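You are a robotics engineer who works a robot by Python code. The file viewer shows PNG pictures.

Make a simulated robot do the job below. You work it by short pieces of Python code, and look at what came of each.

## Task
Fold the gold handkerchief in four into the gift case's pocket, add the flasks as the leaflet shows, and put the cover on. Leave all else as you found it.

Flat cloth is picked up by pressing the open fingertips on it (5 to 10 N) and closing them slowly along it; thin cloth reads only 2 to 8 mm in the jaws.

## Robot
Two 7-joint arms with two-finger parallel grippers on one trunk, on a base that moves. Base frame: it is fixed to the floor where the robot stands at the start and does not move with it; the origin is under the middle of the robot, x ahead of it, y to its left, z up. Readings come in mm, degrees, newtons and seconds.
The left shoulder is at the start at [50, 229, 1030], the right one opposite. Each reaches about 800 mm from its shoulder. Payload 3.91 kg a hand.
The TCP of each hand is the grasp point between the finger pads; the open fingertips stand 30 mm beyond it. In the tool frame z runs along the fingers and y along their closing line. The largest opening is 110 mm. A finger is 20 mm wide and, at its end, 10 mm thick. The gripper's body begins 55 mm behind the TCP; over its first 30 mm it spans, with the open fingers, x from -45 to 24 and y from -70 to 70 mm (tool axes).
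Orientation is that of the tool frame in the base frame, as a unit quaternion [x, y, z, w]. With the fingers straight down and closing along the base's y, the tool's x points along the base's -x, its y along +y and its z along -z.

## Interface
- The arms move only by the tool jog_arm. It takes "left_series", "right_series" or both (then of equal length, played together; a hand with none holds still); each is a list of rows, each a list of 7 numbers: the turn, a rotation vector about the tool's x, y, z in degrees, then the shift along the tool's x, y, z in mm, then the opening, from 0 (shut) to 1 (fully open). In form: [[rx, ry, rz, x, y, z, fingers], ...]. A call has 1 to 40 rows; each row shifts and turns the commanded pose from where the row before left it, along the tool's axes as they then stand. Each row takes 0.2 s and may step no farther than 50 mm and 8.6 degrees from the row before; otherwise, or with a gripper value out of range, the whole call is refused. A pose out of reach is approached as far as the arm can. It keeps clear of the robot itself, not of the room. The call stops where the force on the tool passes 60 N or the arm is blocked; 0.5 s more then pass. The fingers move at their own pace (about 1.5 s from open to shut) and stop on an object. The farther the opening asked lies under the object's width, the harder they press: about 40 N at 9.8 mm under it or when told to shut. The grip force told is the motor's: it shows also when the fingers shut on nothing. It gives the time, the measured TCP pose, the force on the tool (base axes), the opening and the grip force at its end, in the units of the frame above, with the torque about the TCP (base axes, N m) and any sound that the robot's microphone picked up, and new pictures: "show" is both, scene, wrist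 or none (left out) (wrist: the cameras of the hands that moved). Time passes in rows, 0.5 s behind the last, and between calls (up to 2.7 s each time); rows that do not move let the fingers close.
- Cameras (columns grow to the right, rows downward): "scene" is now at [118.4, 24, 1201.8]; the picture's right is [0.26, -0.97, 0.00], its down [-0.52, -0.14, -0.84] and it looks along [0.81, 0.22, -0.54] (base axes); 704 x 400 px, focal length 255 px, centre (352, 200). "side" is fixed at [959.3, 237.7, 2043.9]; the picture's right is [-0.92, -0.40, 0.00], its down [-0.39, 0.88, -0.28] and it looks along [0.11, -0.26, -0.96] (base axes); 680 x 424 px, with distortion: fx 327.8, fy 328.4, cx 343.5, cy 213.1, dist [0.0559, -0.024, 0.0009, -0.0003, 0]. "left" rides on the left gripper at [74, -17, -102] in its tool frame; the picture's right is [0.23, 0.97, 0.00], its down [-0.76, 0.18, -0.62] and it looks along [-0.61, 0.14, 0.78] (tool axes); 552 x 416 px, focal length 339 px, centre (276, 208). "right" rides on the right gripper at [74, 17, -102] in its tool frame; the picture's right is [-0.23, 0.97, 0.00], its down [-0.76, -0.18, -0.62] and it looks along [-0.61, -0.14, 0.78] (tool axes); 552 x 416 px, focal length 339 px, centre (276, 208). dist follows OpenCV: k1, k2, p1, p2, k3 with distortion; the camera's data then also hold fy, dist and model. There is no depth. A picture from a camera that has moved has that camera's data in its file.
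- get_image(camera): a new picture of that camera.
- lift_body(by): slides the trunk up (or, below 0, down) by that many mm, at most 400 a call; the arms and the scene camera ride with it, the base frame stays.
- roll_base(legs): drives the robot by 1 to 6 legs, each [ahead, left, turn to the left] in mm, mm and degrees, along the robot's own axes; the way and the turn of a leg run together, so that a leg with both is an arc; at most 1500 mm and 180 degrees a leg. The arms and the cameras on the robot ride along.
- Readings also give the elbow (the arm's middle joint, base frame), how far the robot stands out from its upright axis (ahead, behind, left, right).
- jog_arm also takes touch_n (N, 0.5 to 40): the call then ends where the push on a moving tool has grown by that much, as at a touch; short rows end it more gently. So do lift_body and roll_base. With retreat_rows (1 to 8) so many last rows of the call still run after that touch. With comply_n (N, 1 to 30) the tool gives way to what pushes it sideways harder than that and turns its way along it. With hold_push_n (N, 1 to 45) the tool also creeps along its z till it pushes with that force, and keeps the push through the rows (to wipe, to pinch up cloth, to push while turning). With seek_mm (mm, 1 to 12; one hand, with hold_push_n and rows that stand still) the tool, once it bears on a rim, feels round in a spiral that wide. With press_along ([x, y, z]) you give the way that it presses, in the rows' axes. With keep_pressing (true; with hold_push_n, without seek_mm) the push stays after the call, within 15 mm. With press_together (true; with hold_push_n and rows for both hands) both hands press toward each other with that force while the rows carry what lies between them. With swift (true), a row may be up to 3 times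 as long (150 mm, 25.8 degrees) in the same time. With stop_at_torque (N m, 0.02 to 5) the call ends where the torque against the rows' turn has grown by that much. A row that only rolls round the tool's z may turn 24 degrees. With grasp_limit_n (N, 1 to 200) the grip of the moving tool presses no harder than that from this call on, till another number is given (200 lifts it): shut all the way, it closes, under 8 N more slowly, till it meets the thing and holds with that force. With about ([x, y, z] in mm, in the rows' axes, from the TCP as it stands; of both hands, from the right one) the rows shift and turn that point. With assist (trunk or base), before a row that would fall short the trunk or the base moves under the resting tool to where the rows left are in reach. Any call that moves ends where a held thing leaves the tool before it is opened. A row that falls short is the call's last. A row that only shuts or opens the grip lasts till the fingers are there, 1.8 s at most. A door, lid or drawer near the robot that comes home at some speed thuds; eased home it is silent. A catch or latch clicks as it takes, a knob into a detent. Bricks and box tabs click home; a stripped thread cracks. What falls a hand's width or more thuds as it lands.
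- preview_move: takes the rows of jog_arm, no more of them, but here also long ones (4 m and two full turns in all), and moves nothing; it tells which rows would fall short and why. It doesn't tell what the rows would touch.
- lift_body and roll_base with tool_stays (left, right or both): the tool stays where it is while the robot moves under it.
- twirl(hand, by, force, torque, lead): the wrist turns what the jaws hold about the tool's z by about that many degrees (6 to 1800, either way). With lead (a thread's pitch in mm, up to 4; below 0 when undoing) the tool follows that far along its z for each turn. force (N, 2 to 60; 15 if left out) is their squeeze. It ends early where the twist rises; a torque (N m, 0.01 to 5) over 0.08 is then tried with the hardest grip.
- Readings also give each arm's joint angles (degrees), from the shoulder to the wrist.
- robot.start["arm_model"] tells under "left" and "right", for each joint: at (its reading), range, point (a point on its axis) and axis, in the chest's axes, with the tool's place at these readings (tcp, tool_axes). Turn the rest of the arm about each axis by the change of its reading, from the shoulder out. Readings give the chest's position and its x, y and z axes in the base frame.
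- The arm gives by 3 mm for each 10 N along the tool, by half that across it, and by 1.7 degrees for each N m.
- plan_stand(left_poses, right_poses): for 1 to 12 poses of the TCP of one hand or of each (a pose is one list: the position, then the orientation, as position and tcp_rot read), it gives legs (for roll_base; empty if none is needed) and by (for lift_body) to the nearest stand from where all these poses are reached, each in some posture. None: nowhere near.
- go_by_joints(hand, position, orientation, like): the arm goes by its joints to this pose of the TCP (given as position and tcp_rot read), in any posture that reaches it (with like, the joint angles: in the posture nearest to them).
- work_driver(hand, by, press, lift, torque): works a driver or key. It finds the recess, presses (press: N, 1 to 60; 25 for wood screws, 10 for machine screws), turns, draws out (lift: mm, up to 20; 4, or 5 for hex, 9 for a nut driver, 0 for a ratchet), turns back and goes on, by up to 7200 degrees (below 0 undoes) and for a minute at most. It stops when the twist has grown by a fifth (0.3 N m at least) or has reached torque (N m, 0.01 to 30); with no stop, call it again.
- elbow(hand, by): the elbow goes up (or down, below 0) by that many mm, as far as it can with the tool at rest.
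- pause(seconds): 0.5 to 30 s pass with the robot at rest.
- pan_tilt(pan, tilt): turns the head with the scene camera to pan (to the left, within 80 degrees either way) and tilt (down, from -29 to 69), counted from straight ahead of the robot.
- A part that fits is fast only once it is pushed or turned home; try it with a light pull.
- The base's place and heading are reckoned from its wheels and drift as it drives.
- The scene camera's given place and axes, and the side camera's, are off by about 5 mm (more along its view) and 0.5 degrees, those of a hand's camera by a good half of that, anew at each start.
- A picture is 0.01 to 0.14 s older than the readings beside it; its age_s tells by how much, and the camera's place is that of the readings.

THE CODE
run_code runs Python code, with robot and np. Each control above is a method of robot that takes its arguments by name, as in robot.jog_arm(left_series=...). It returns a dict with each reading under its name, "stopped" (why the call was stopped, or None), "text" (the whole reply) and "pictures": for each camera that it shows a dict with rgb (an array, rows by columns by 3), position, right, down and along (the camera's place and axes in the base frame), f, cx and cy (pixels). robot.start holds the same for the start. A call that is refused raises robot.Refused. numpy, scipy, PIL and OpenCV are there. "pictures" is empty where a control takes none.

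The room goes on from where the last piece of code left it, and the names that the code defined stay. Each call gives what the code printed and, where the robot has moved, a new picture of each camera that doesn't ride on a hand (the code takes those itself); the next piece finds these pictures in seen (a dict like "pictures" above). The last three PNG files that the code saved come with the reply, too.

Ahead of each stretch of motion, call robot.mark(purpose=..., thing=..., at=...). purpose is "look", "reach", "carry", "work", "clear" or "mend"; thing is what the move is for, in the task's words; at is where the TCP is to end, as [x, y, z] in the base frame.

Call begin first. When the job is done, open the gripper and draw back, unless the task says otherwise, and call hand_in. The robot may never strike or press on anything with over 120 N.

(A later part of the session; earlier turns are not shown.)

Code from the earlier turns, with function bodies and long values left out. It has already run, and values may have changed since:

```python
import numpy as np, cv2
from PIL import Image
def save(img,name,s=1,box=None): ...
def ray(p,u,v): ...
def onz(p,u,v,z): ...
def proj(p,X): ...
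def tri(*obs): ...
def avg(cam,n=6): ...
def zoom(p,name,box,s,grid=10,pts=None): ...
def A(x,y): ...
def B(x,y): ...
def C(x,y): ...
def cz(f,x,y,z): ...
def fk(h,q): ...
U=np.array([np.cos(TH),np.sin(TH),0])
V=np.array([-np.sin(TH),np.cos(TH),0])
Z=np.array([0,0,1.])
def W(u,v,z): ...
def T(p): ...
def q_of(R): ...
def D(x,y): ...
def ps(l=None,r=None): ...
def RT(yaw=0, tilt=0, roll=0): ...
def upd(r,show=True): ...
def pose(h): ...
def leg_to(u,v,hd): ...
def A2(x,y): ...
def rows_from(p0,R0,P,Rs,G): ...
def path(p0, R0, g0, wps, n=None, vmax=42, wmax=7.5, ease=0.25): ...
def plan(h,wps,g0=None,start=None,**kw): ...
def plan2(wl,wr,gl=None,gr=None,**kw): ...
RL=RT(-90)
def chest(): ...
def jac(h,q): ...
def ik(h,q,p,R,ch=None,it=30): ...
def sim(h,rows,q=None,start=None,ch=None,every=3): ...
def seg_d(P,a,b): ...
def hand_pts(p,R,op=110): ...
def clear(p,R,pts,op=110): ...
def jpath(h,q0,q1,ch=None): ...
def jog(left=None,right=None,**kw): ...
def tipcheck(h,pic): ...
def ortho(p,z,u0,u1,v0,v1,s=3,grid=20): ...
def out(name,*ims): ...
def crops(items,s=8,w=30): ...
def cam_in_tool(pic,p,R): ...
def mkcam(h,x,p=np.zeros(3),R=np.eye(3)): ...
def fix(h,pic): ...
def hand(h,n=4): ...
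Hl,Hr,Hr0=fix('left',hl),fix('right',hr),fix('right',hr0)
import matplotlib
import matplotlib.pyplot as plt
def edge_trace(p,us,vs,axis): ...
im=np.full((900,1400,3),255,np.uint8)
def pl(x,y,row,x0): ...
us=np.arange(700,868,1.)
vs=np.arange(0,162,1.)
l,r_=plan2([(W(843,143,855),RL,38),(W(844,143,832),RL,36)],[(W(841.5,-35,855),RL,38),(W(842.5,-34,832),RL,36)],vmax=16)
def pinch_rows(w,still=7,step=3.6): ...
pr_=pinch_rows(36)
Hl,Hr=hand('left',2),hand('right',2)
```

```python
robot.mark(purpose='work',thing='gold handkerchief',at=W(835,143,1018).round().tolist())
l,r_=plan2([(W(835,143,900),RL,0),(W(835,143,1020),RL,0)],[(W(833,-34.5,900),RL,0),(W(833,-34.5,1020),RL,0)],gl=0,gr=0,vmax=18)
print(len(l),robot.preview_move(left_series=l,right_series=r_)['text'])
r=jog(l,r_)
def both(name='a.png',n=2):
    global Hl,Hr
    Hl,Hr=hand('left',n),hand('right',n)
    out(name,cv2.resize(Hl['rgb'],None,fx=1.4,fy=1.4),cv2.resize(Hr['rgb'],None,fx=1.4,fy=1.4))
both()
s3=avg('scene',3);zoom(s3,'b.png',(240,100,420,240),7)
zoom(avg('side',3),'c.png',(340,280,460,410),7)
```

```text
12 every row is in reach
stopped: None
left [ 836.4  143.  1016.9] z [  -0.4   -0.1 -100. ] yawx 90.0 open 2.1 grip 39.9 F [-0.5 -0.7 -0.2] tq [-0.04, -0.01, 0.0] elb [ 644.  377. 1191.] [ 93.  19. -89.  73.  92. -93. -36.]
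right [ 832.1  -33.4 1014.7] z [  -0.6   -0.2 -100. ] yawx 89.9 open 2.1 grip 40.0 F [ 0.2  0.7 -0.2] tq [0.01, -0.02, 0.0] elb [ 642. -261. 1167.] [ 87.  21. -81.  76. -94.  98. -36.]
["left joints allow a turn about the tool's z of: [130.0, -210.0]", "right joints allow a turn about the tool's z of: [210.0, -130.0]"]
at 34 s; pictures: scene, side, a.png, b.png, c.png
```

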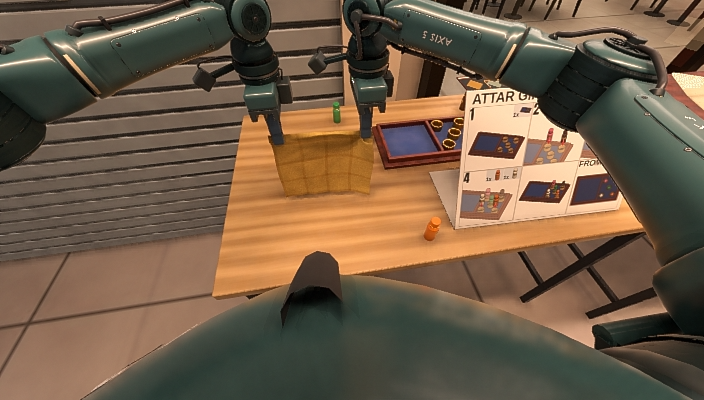

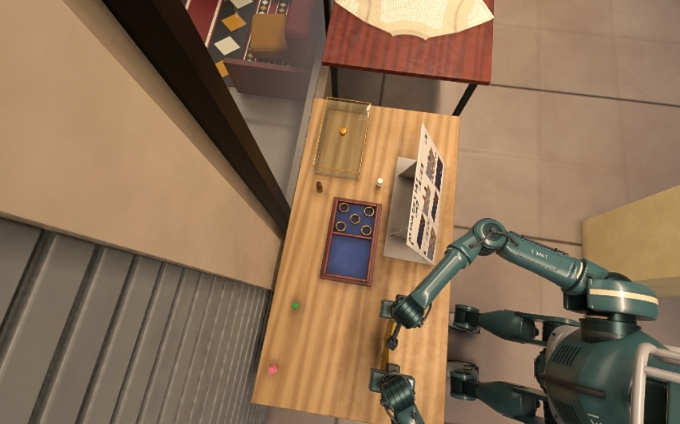

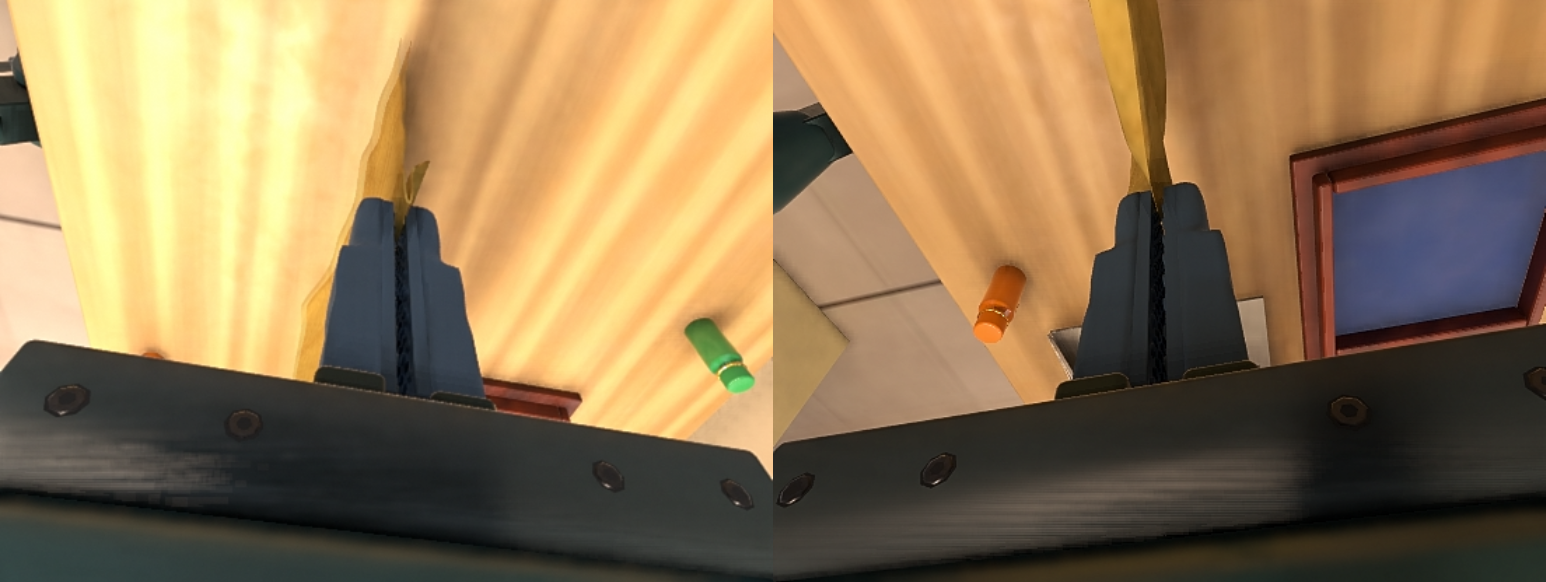

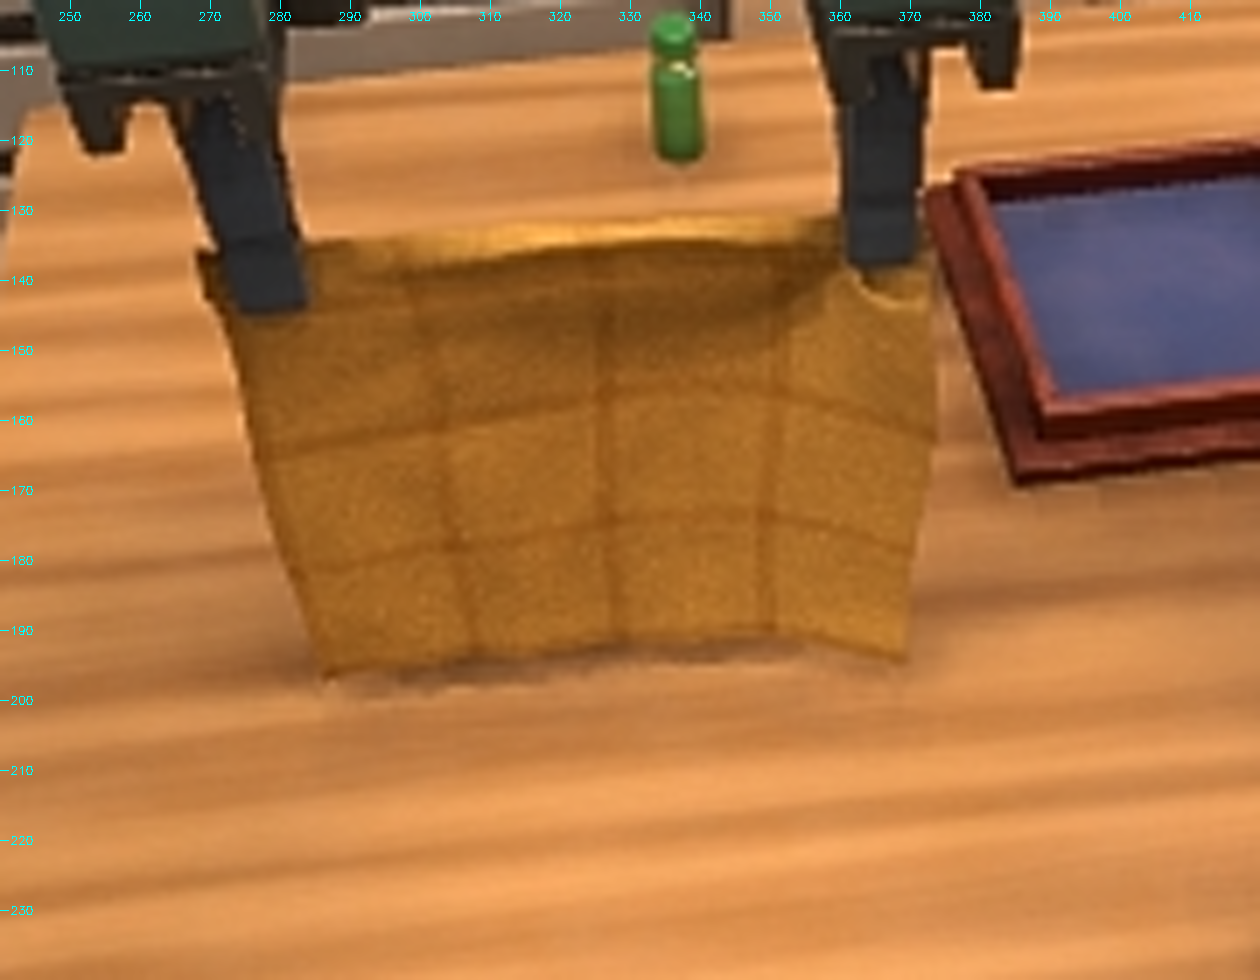

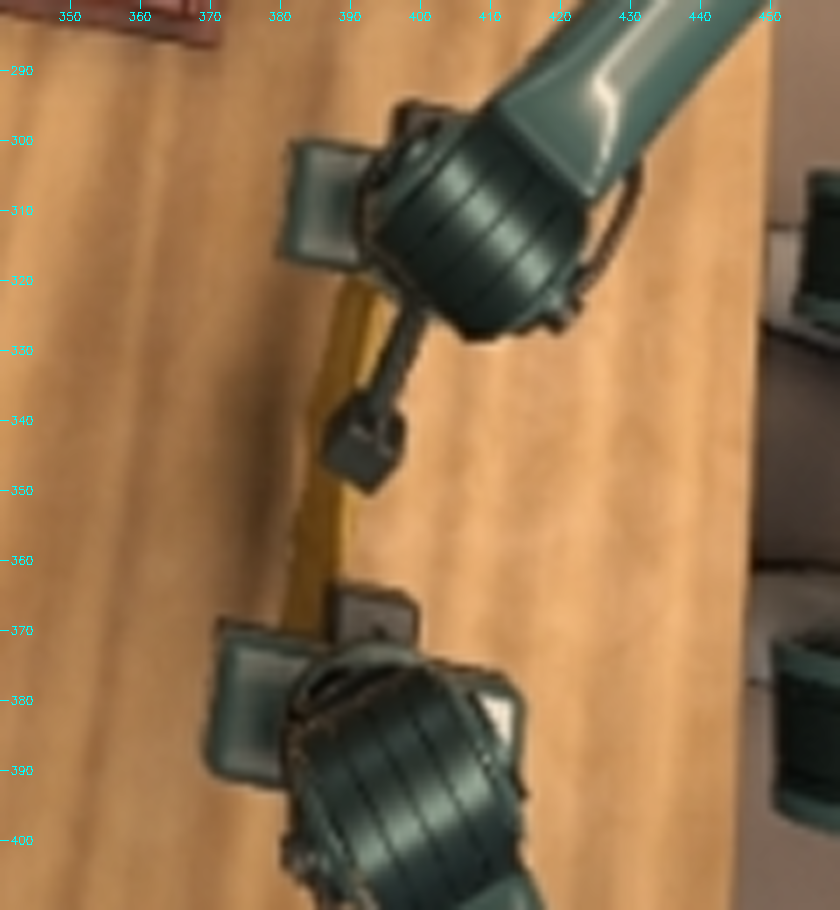

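```python
robot.mark(purpose='work',thing='gold handkerchief',at=W(703,143,892).round().tolist())
pts_=[(810,170),(785,148),(703,64)]
l,r_=plan2([(W(u+1,143,830+h),RL,0) for u,h in pts_],[(W(u-1,-34.5,830+h),RL,0) for u,h in pts_],gl=0,gr=0,vmax=14)
print(len(l),robot.preview_move(left_series=l,right_series=r_)['text'])
r=jog(l,r_)
both()
s3=avg('scene',3);zoom(s3,'b.png',(240,140,420,280),7)
out('c.png',ortho(Hl,800,640,880,-80,190,2),ortho(Hr,800,640,880,-80,190,2),ortho(s3,797,640,880,-80,190,2))
```

```text
15 every row is in reach
stopped: None
left [704.9 144.8 891.9] z [  -0.3    0.  -100. ] yawx 90.0 open 2.1 grip 40.2 F [ 1.2 -2.6 -0.3] tq [-0.06, -0.01, -0.02] elb [ 621.  428. 1134.] [ 82.  30. -98. 106.  80. -80. -12.]
right [704.7 -35.  895.6] z [  -0.3    0.  -100. ] yawx 90.4 open 2.1 grip 40.2 F [-0.   3.5 -0.3] tq [0.09, 0.01, -0.02] elb [ 607. -319. 1102.] [  73.   33.  -88.  108. -105.   88.  -16.]
["left joints allow a turn about the tool's z of: [160.0, -190.0]", "right joints allow a turn about the tool's z of: [200.0, -160.0]"]
at 37 s; pictures: scene, side, a.png, b.png, c.png
```

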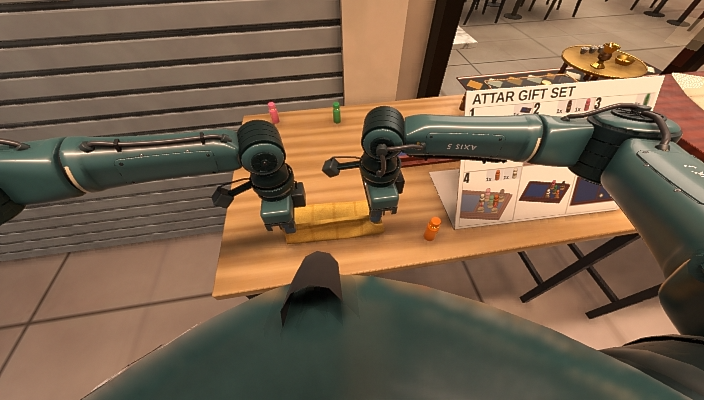

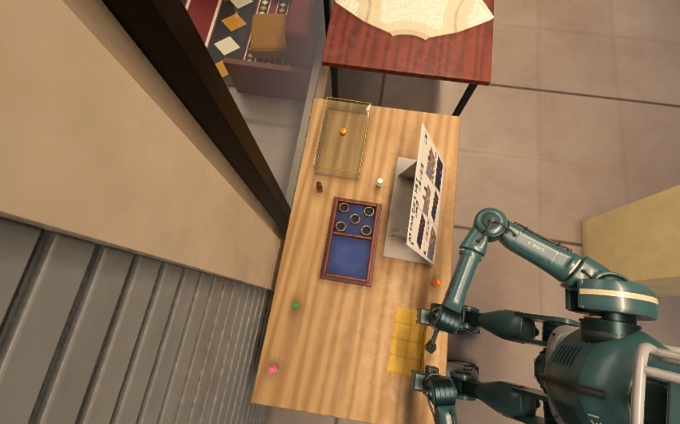

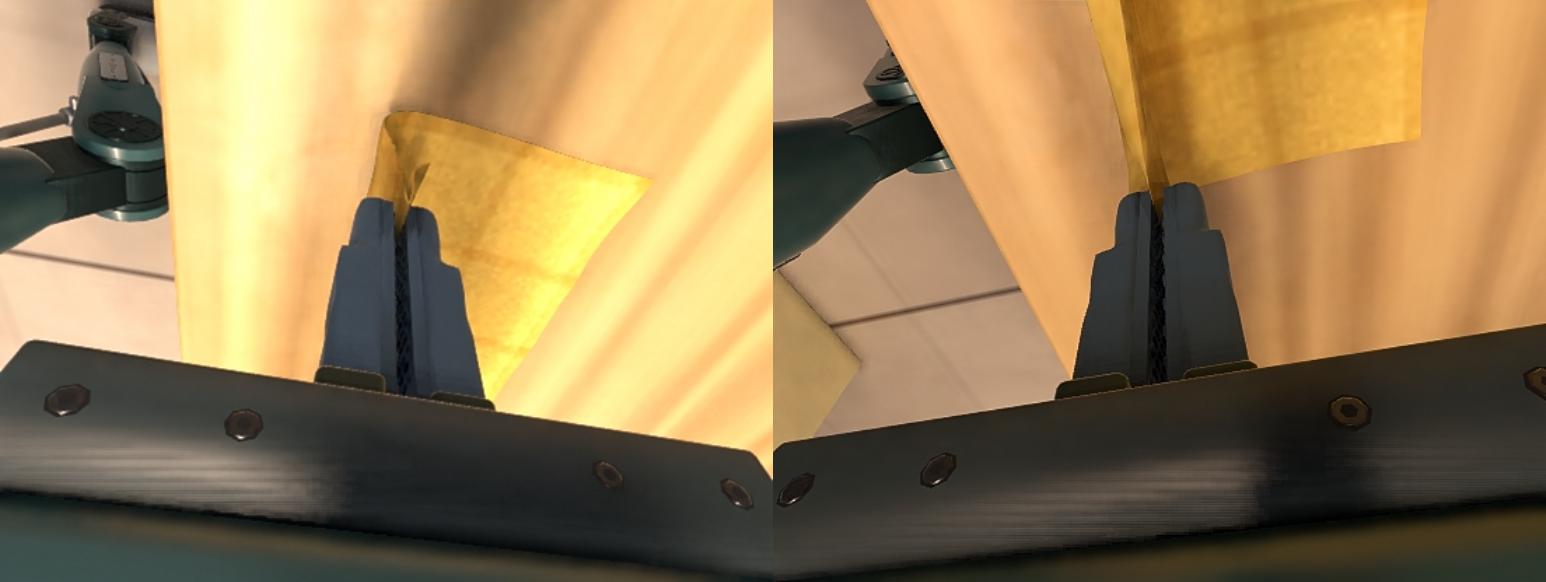

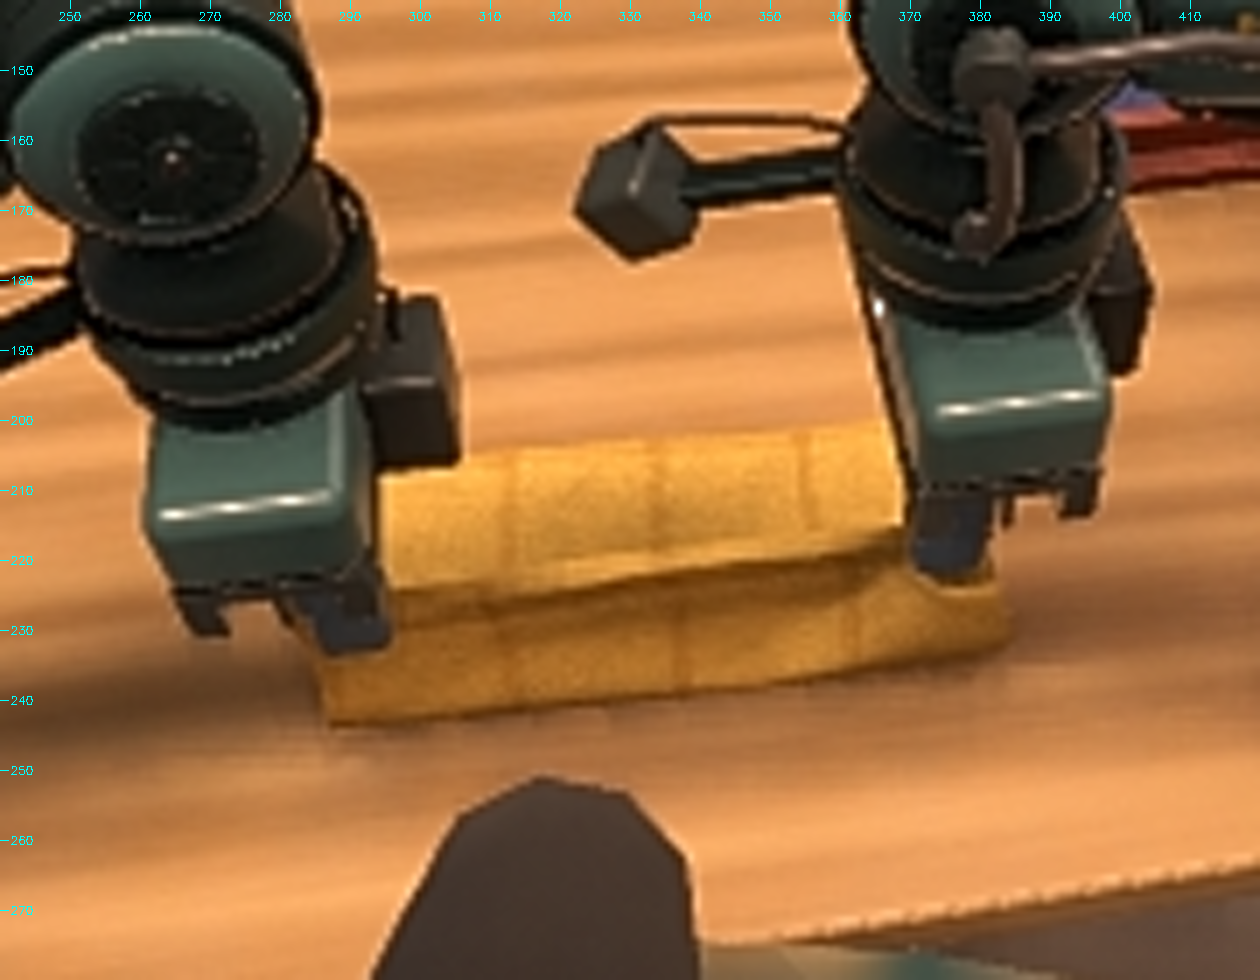

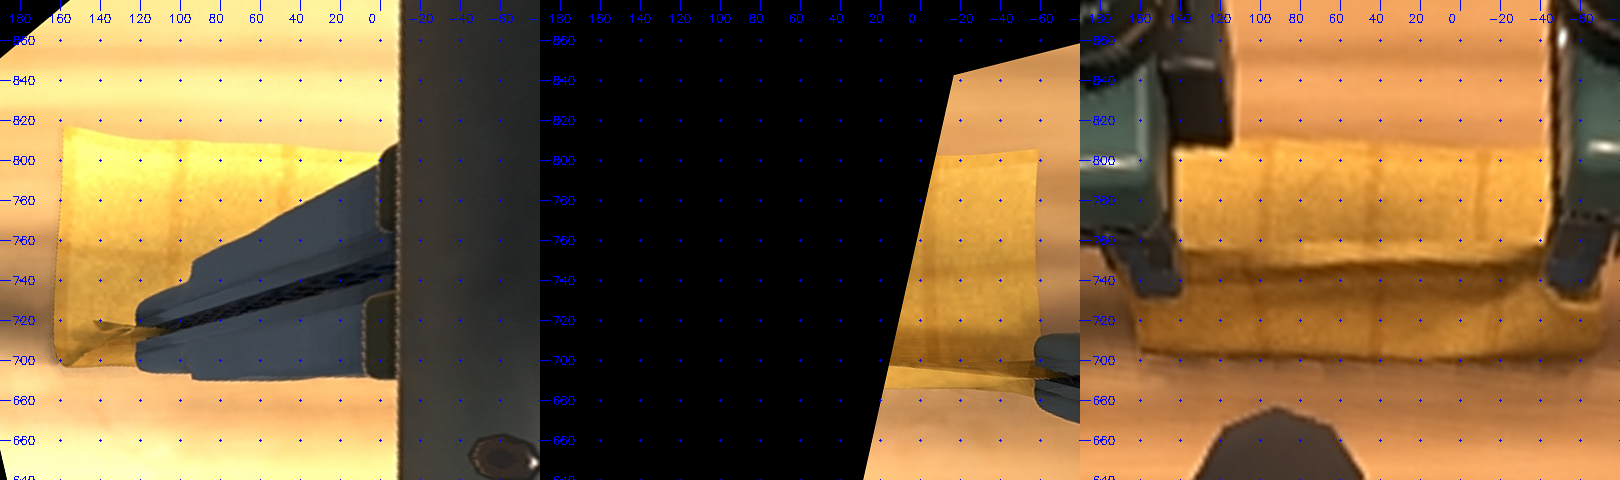

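```python
robot.mark(purpose='work',thing='gold handkerchief',at=W(770,139,833).round().tolist())
l,r_=plan2([(W(738,141,872),RL,0),(W(762,139.5,851),RL,0),(W(770.5,139,834),RL,0)],[(W(733,-36.5,873),RL,0),(W(753,-37.5,851),RL,0),(W(760.5,-38,834),RL,0)],gl=0,gr=0,vmax=11)
print(len(l),robot.preview_move(left_series=l,right_series=r_)['text'])
r=jog(l,r_)
both()
s3=avg('scene',3);zoom(s3,'b.png',(240,140,420,280),7)
out('c.png',ortho(Hl,802,660,860,-80,190,2.8),ortho(Hr,802,660,860,-80,190,2.8))
```

```text
9 every row is in reach
stopped: None
left [769.5 137.4 837.4] z [  -0.1    0.2 -100. ] yawx 90.0 open 2.1 grip 40.4 F [ 0.4 -2.2  4.9] tq [-0.02, -0.02, 0.0] elb [ 631.  391. 1109.] [  77.   23. -100.   85.   79.  -75.  -25.]
right [759.  -37.1 834.1] z [   0.4   -0.2 -100. ] yawx 89.9 open 2.1 grip 40.5 F [ 0.1 -0.3 -0.2] tq [-0.02, -0.02, -0.01] elb [ 609. -292. 1079.] [  69.   28.  -90.   90. -109.   81.  -26.]
["left joints allow a turn about the tool's z of: [140.0, -200.0]", "right joints allow a turn about the tool's z of: [230.0, -150.0]"]
at 41 s; pictures: scene, side, a.png, b.png, c.png
```

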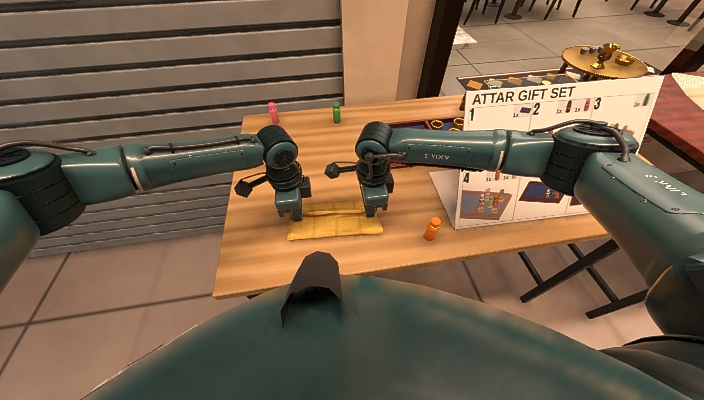

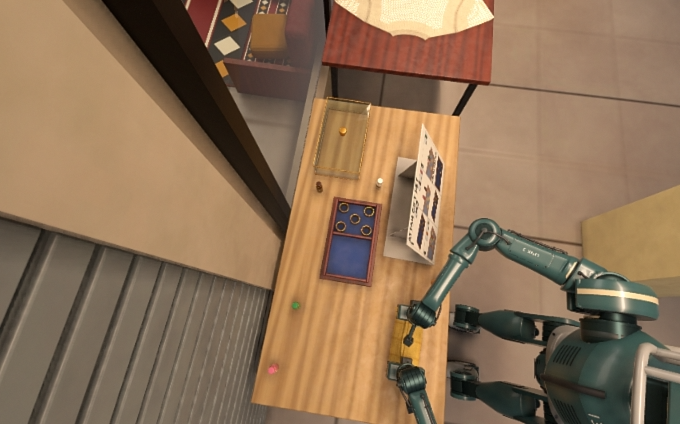

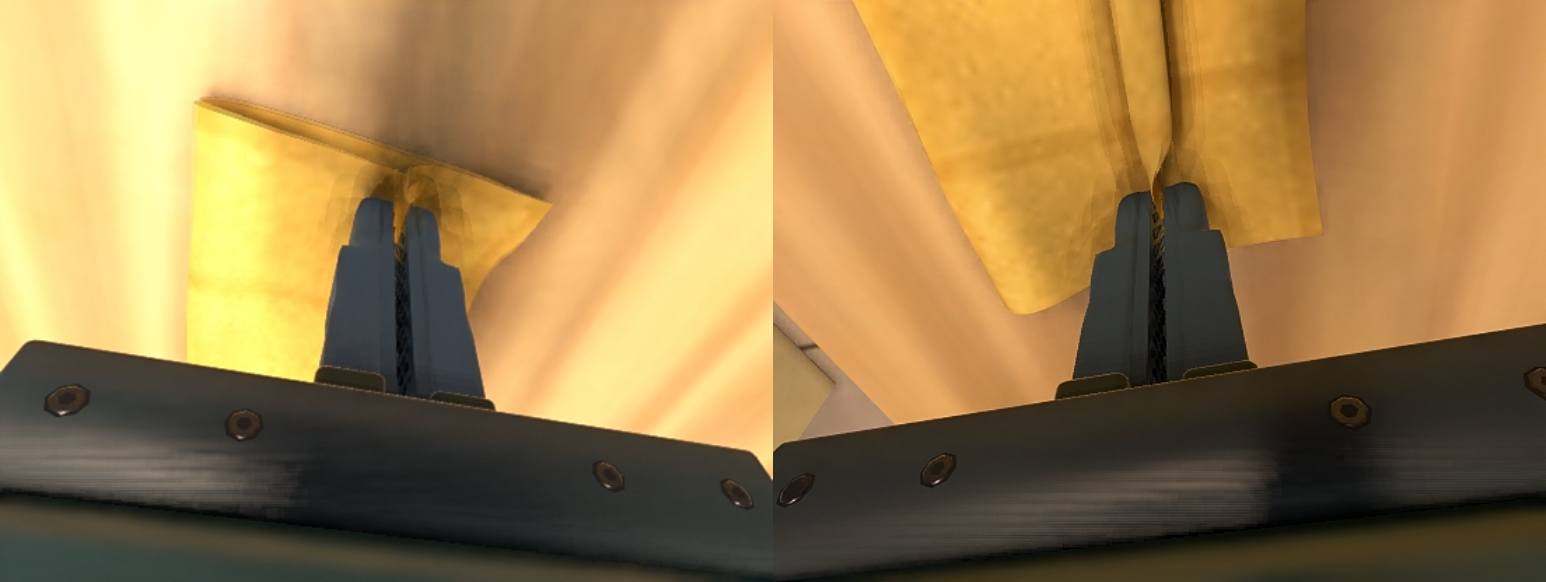

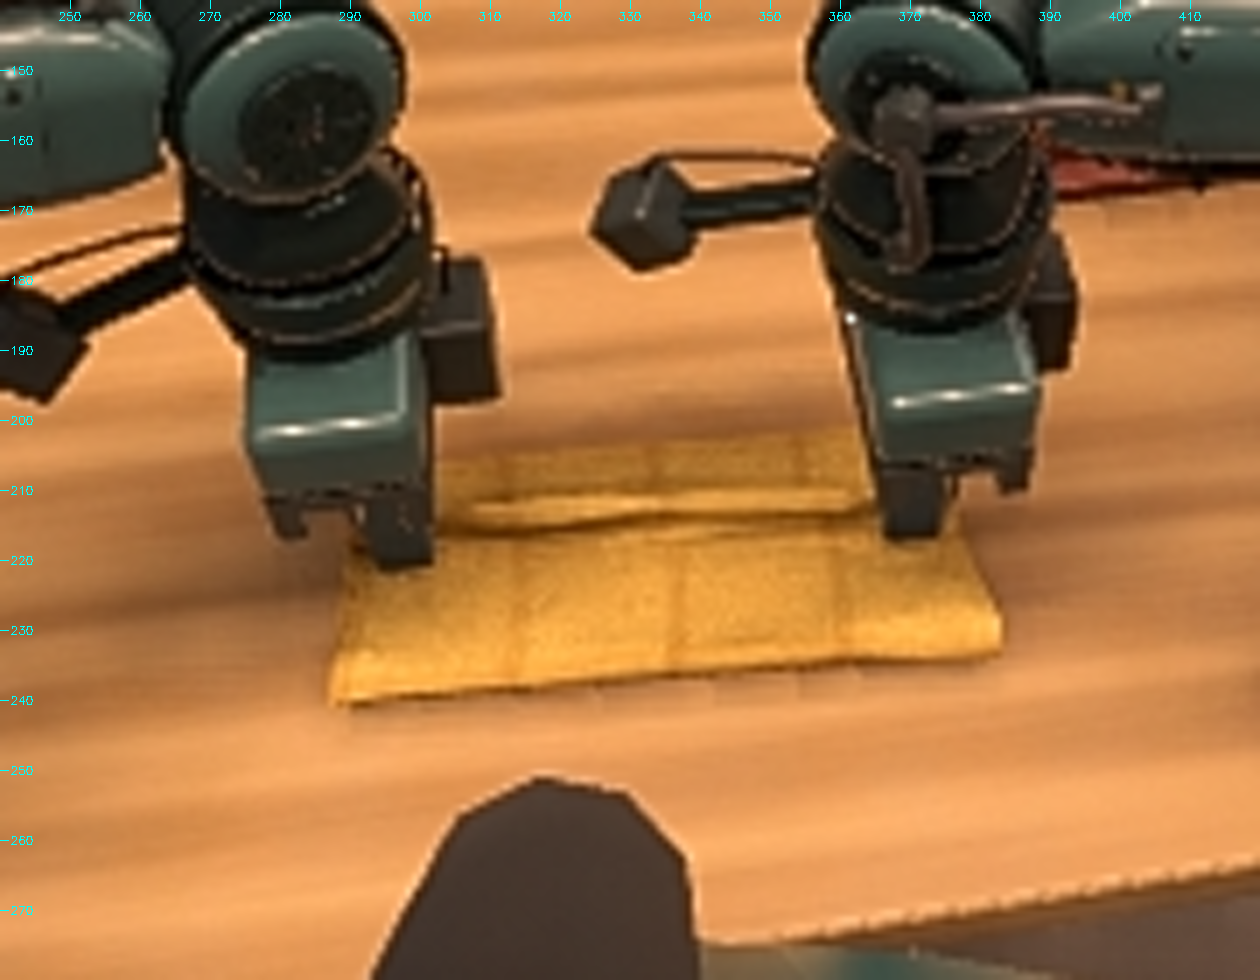

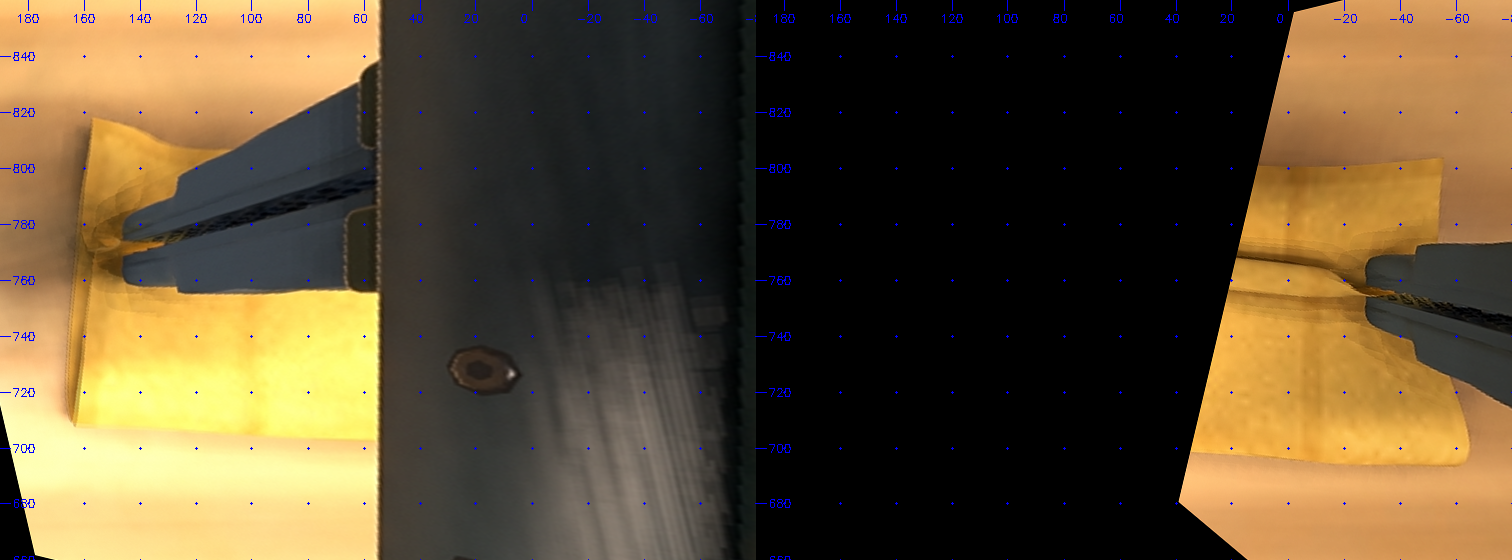

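```python
Image.fromarray(crops([(Hl,295,130),(Hr,280,125)],s=7,w=50)).save('c.png')
robot.mark(purpose='work',thing='gold handkerchief',at=W(787,139,833).round().tolist())
def spread(h,d,w0,w1,n,still=3):
    R=pose(h)[1]; dd=R.T@d/n; dd[2]=0
    return [[0]*7]*still+[[0,0,0,*dd.round(3).tolist(),(w0+(w1-w0)*(i+1)/n)/110] for i in range(n)]
r=jog(spread('left',17.5*U,2,37,9),spread('right',17.5*U,2,37,9),hold_push_n=3)
both()
s3=avg('scene',3);zoom(s3,'b.png',(240,140,420,280),7)
```

```text
stopped: None
left [786.8 138.7 831.8] z [  -0.6    0.1 -100. ] yawx 90.0 open 36.6 grip 0.0 F [-0.5 -1.2  2.8] tq [-0.03, 0.08, 0.01] elb [ 638.  383. 1106.] [ 76.  21. -99.  80.  80. -74. -28.]
right [775.6 -38.  831.3] z [   0.1   -0.4 -100. ] yawx 89.9 open 36.6 grip 0.0 F [-0.2 -1.   2.7] tq [-0.03, 0.04, 0.01] elb [ 616. -287. 1079.] [  70.   26.  -90.   86. -108.   80.  -29.]
["left joints allow a turn about the tool's z of: [140.0, -200.0]", "right joints allow a turn about the tool's z of: [230.0, -140.0]"]
at 43 s; pictures: scene, side, c.png, a.png, b.png
```

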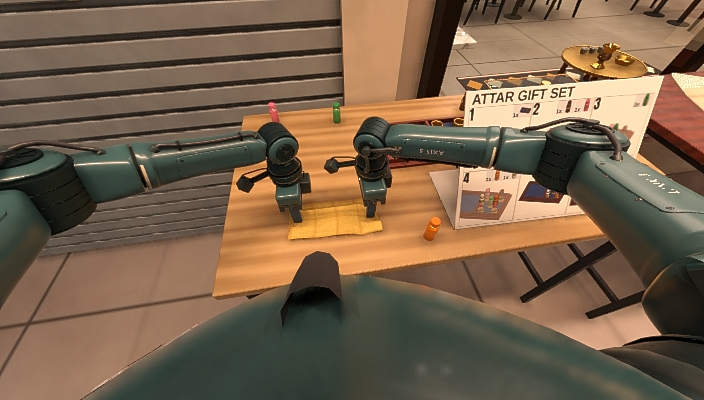

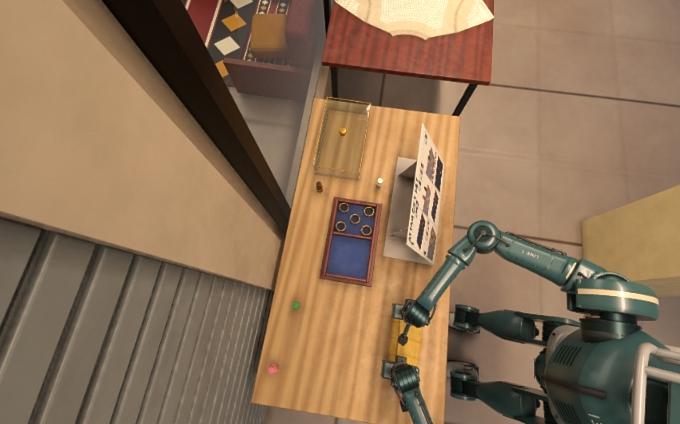

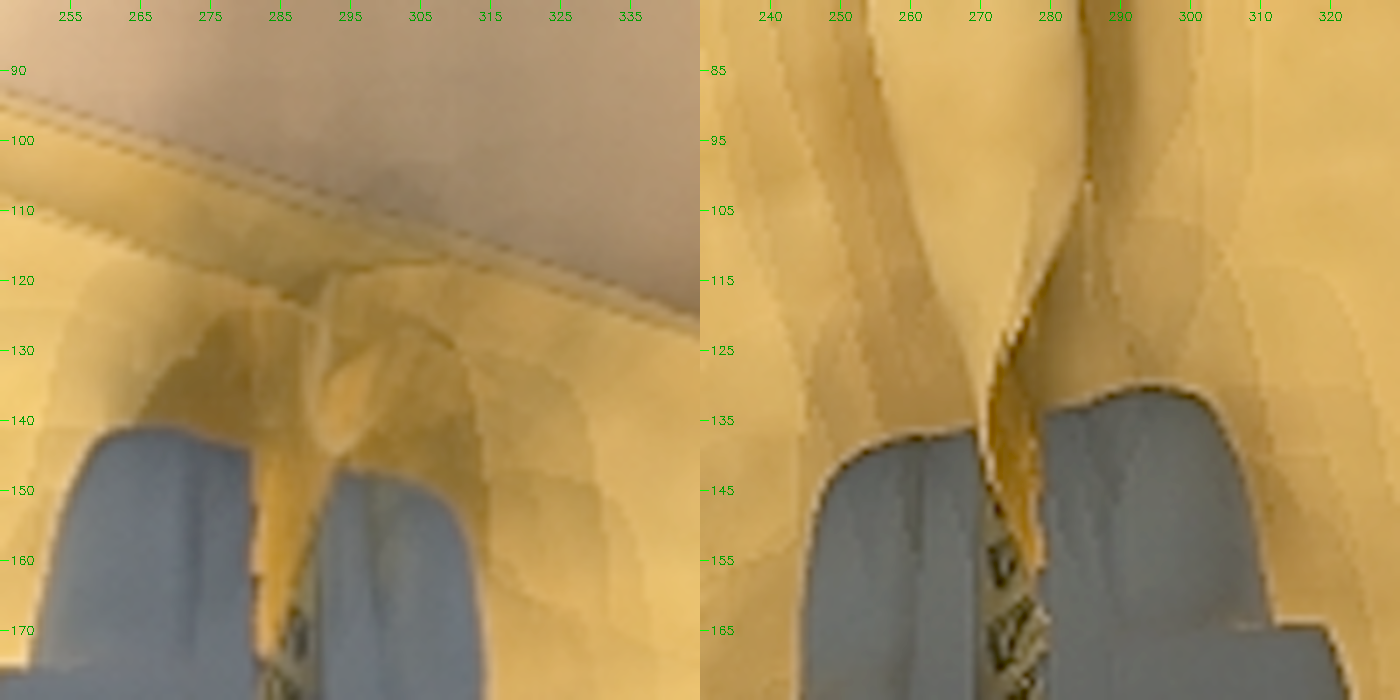

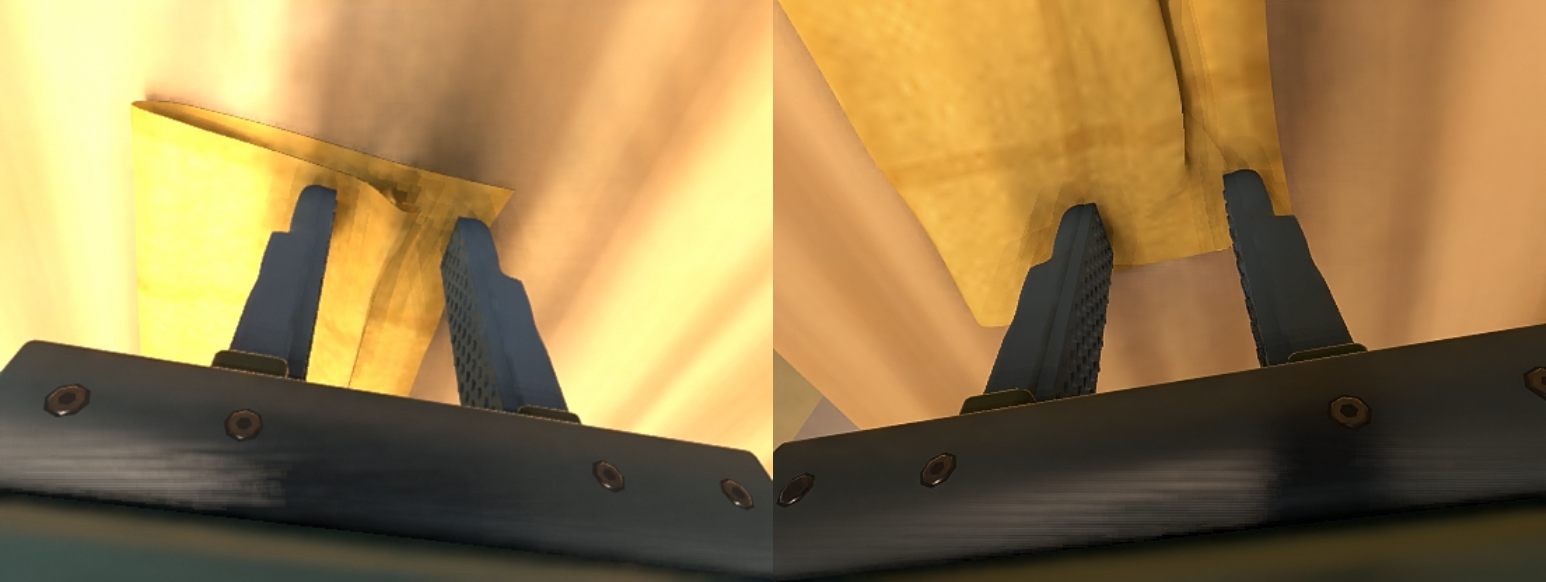

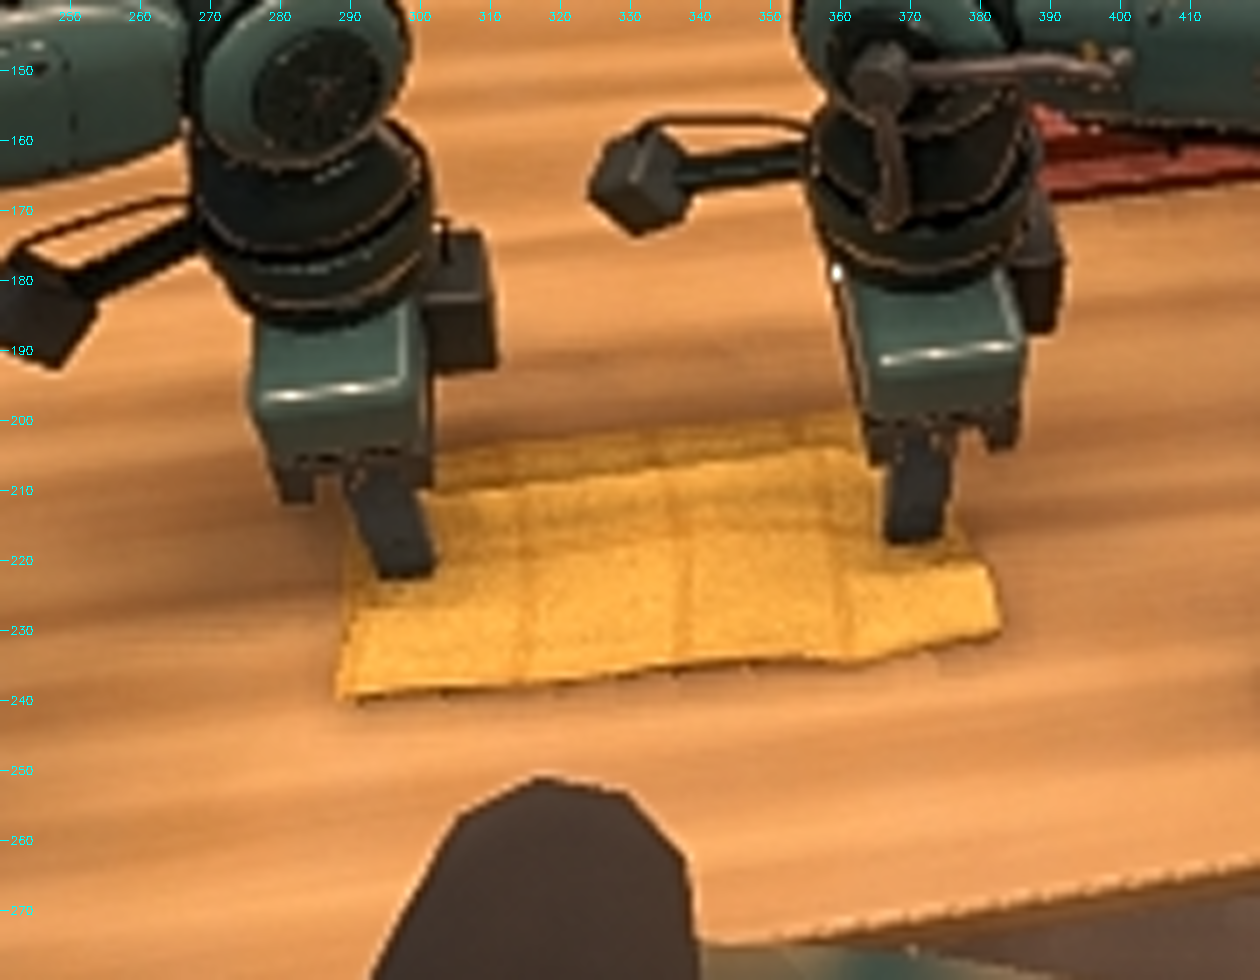

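```python
def enh(p,box,s,lo=None):
    im=p['rgb'][box[1]:box[3],box[0]:box[2]].astype(np.float32)
    im=cv2.resize(im,None,fx=s,fy=s,interpolation=cv2.INTER_CUBIC)
    b=cv2.GaussianBlur(im,(0,0),s*6); return np.clip(b*0.8+(im-b)*2.5,0,255).astype(np.uint8)
Hl,Hr=hand('left',8),hand('right',8)
Image.fromarray(enh(Hl,(180,90,390,290),6)).save('a.png')
Image.fromarray(enh(Hr,(130,0,390,240),5)).save('b.png')
out('c.png',ortho(Hl,803,670,850,-20,180,3.5),ortho(Hr,803,670,850,-90,60,3.5))
```

```text
at 43 s; pictures: a.png, b.png, c.png
```

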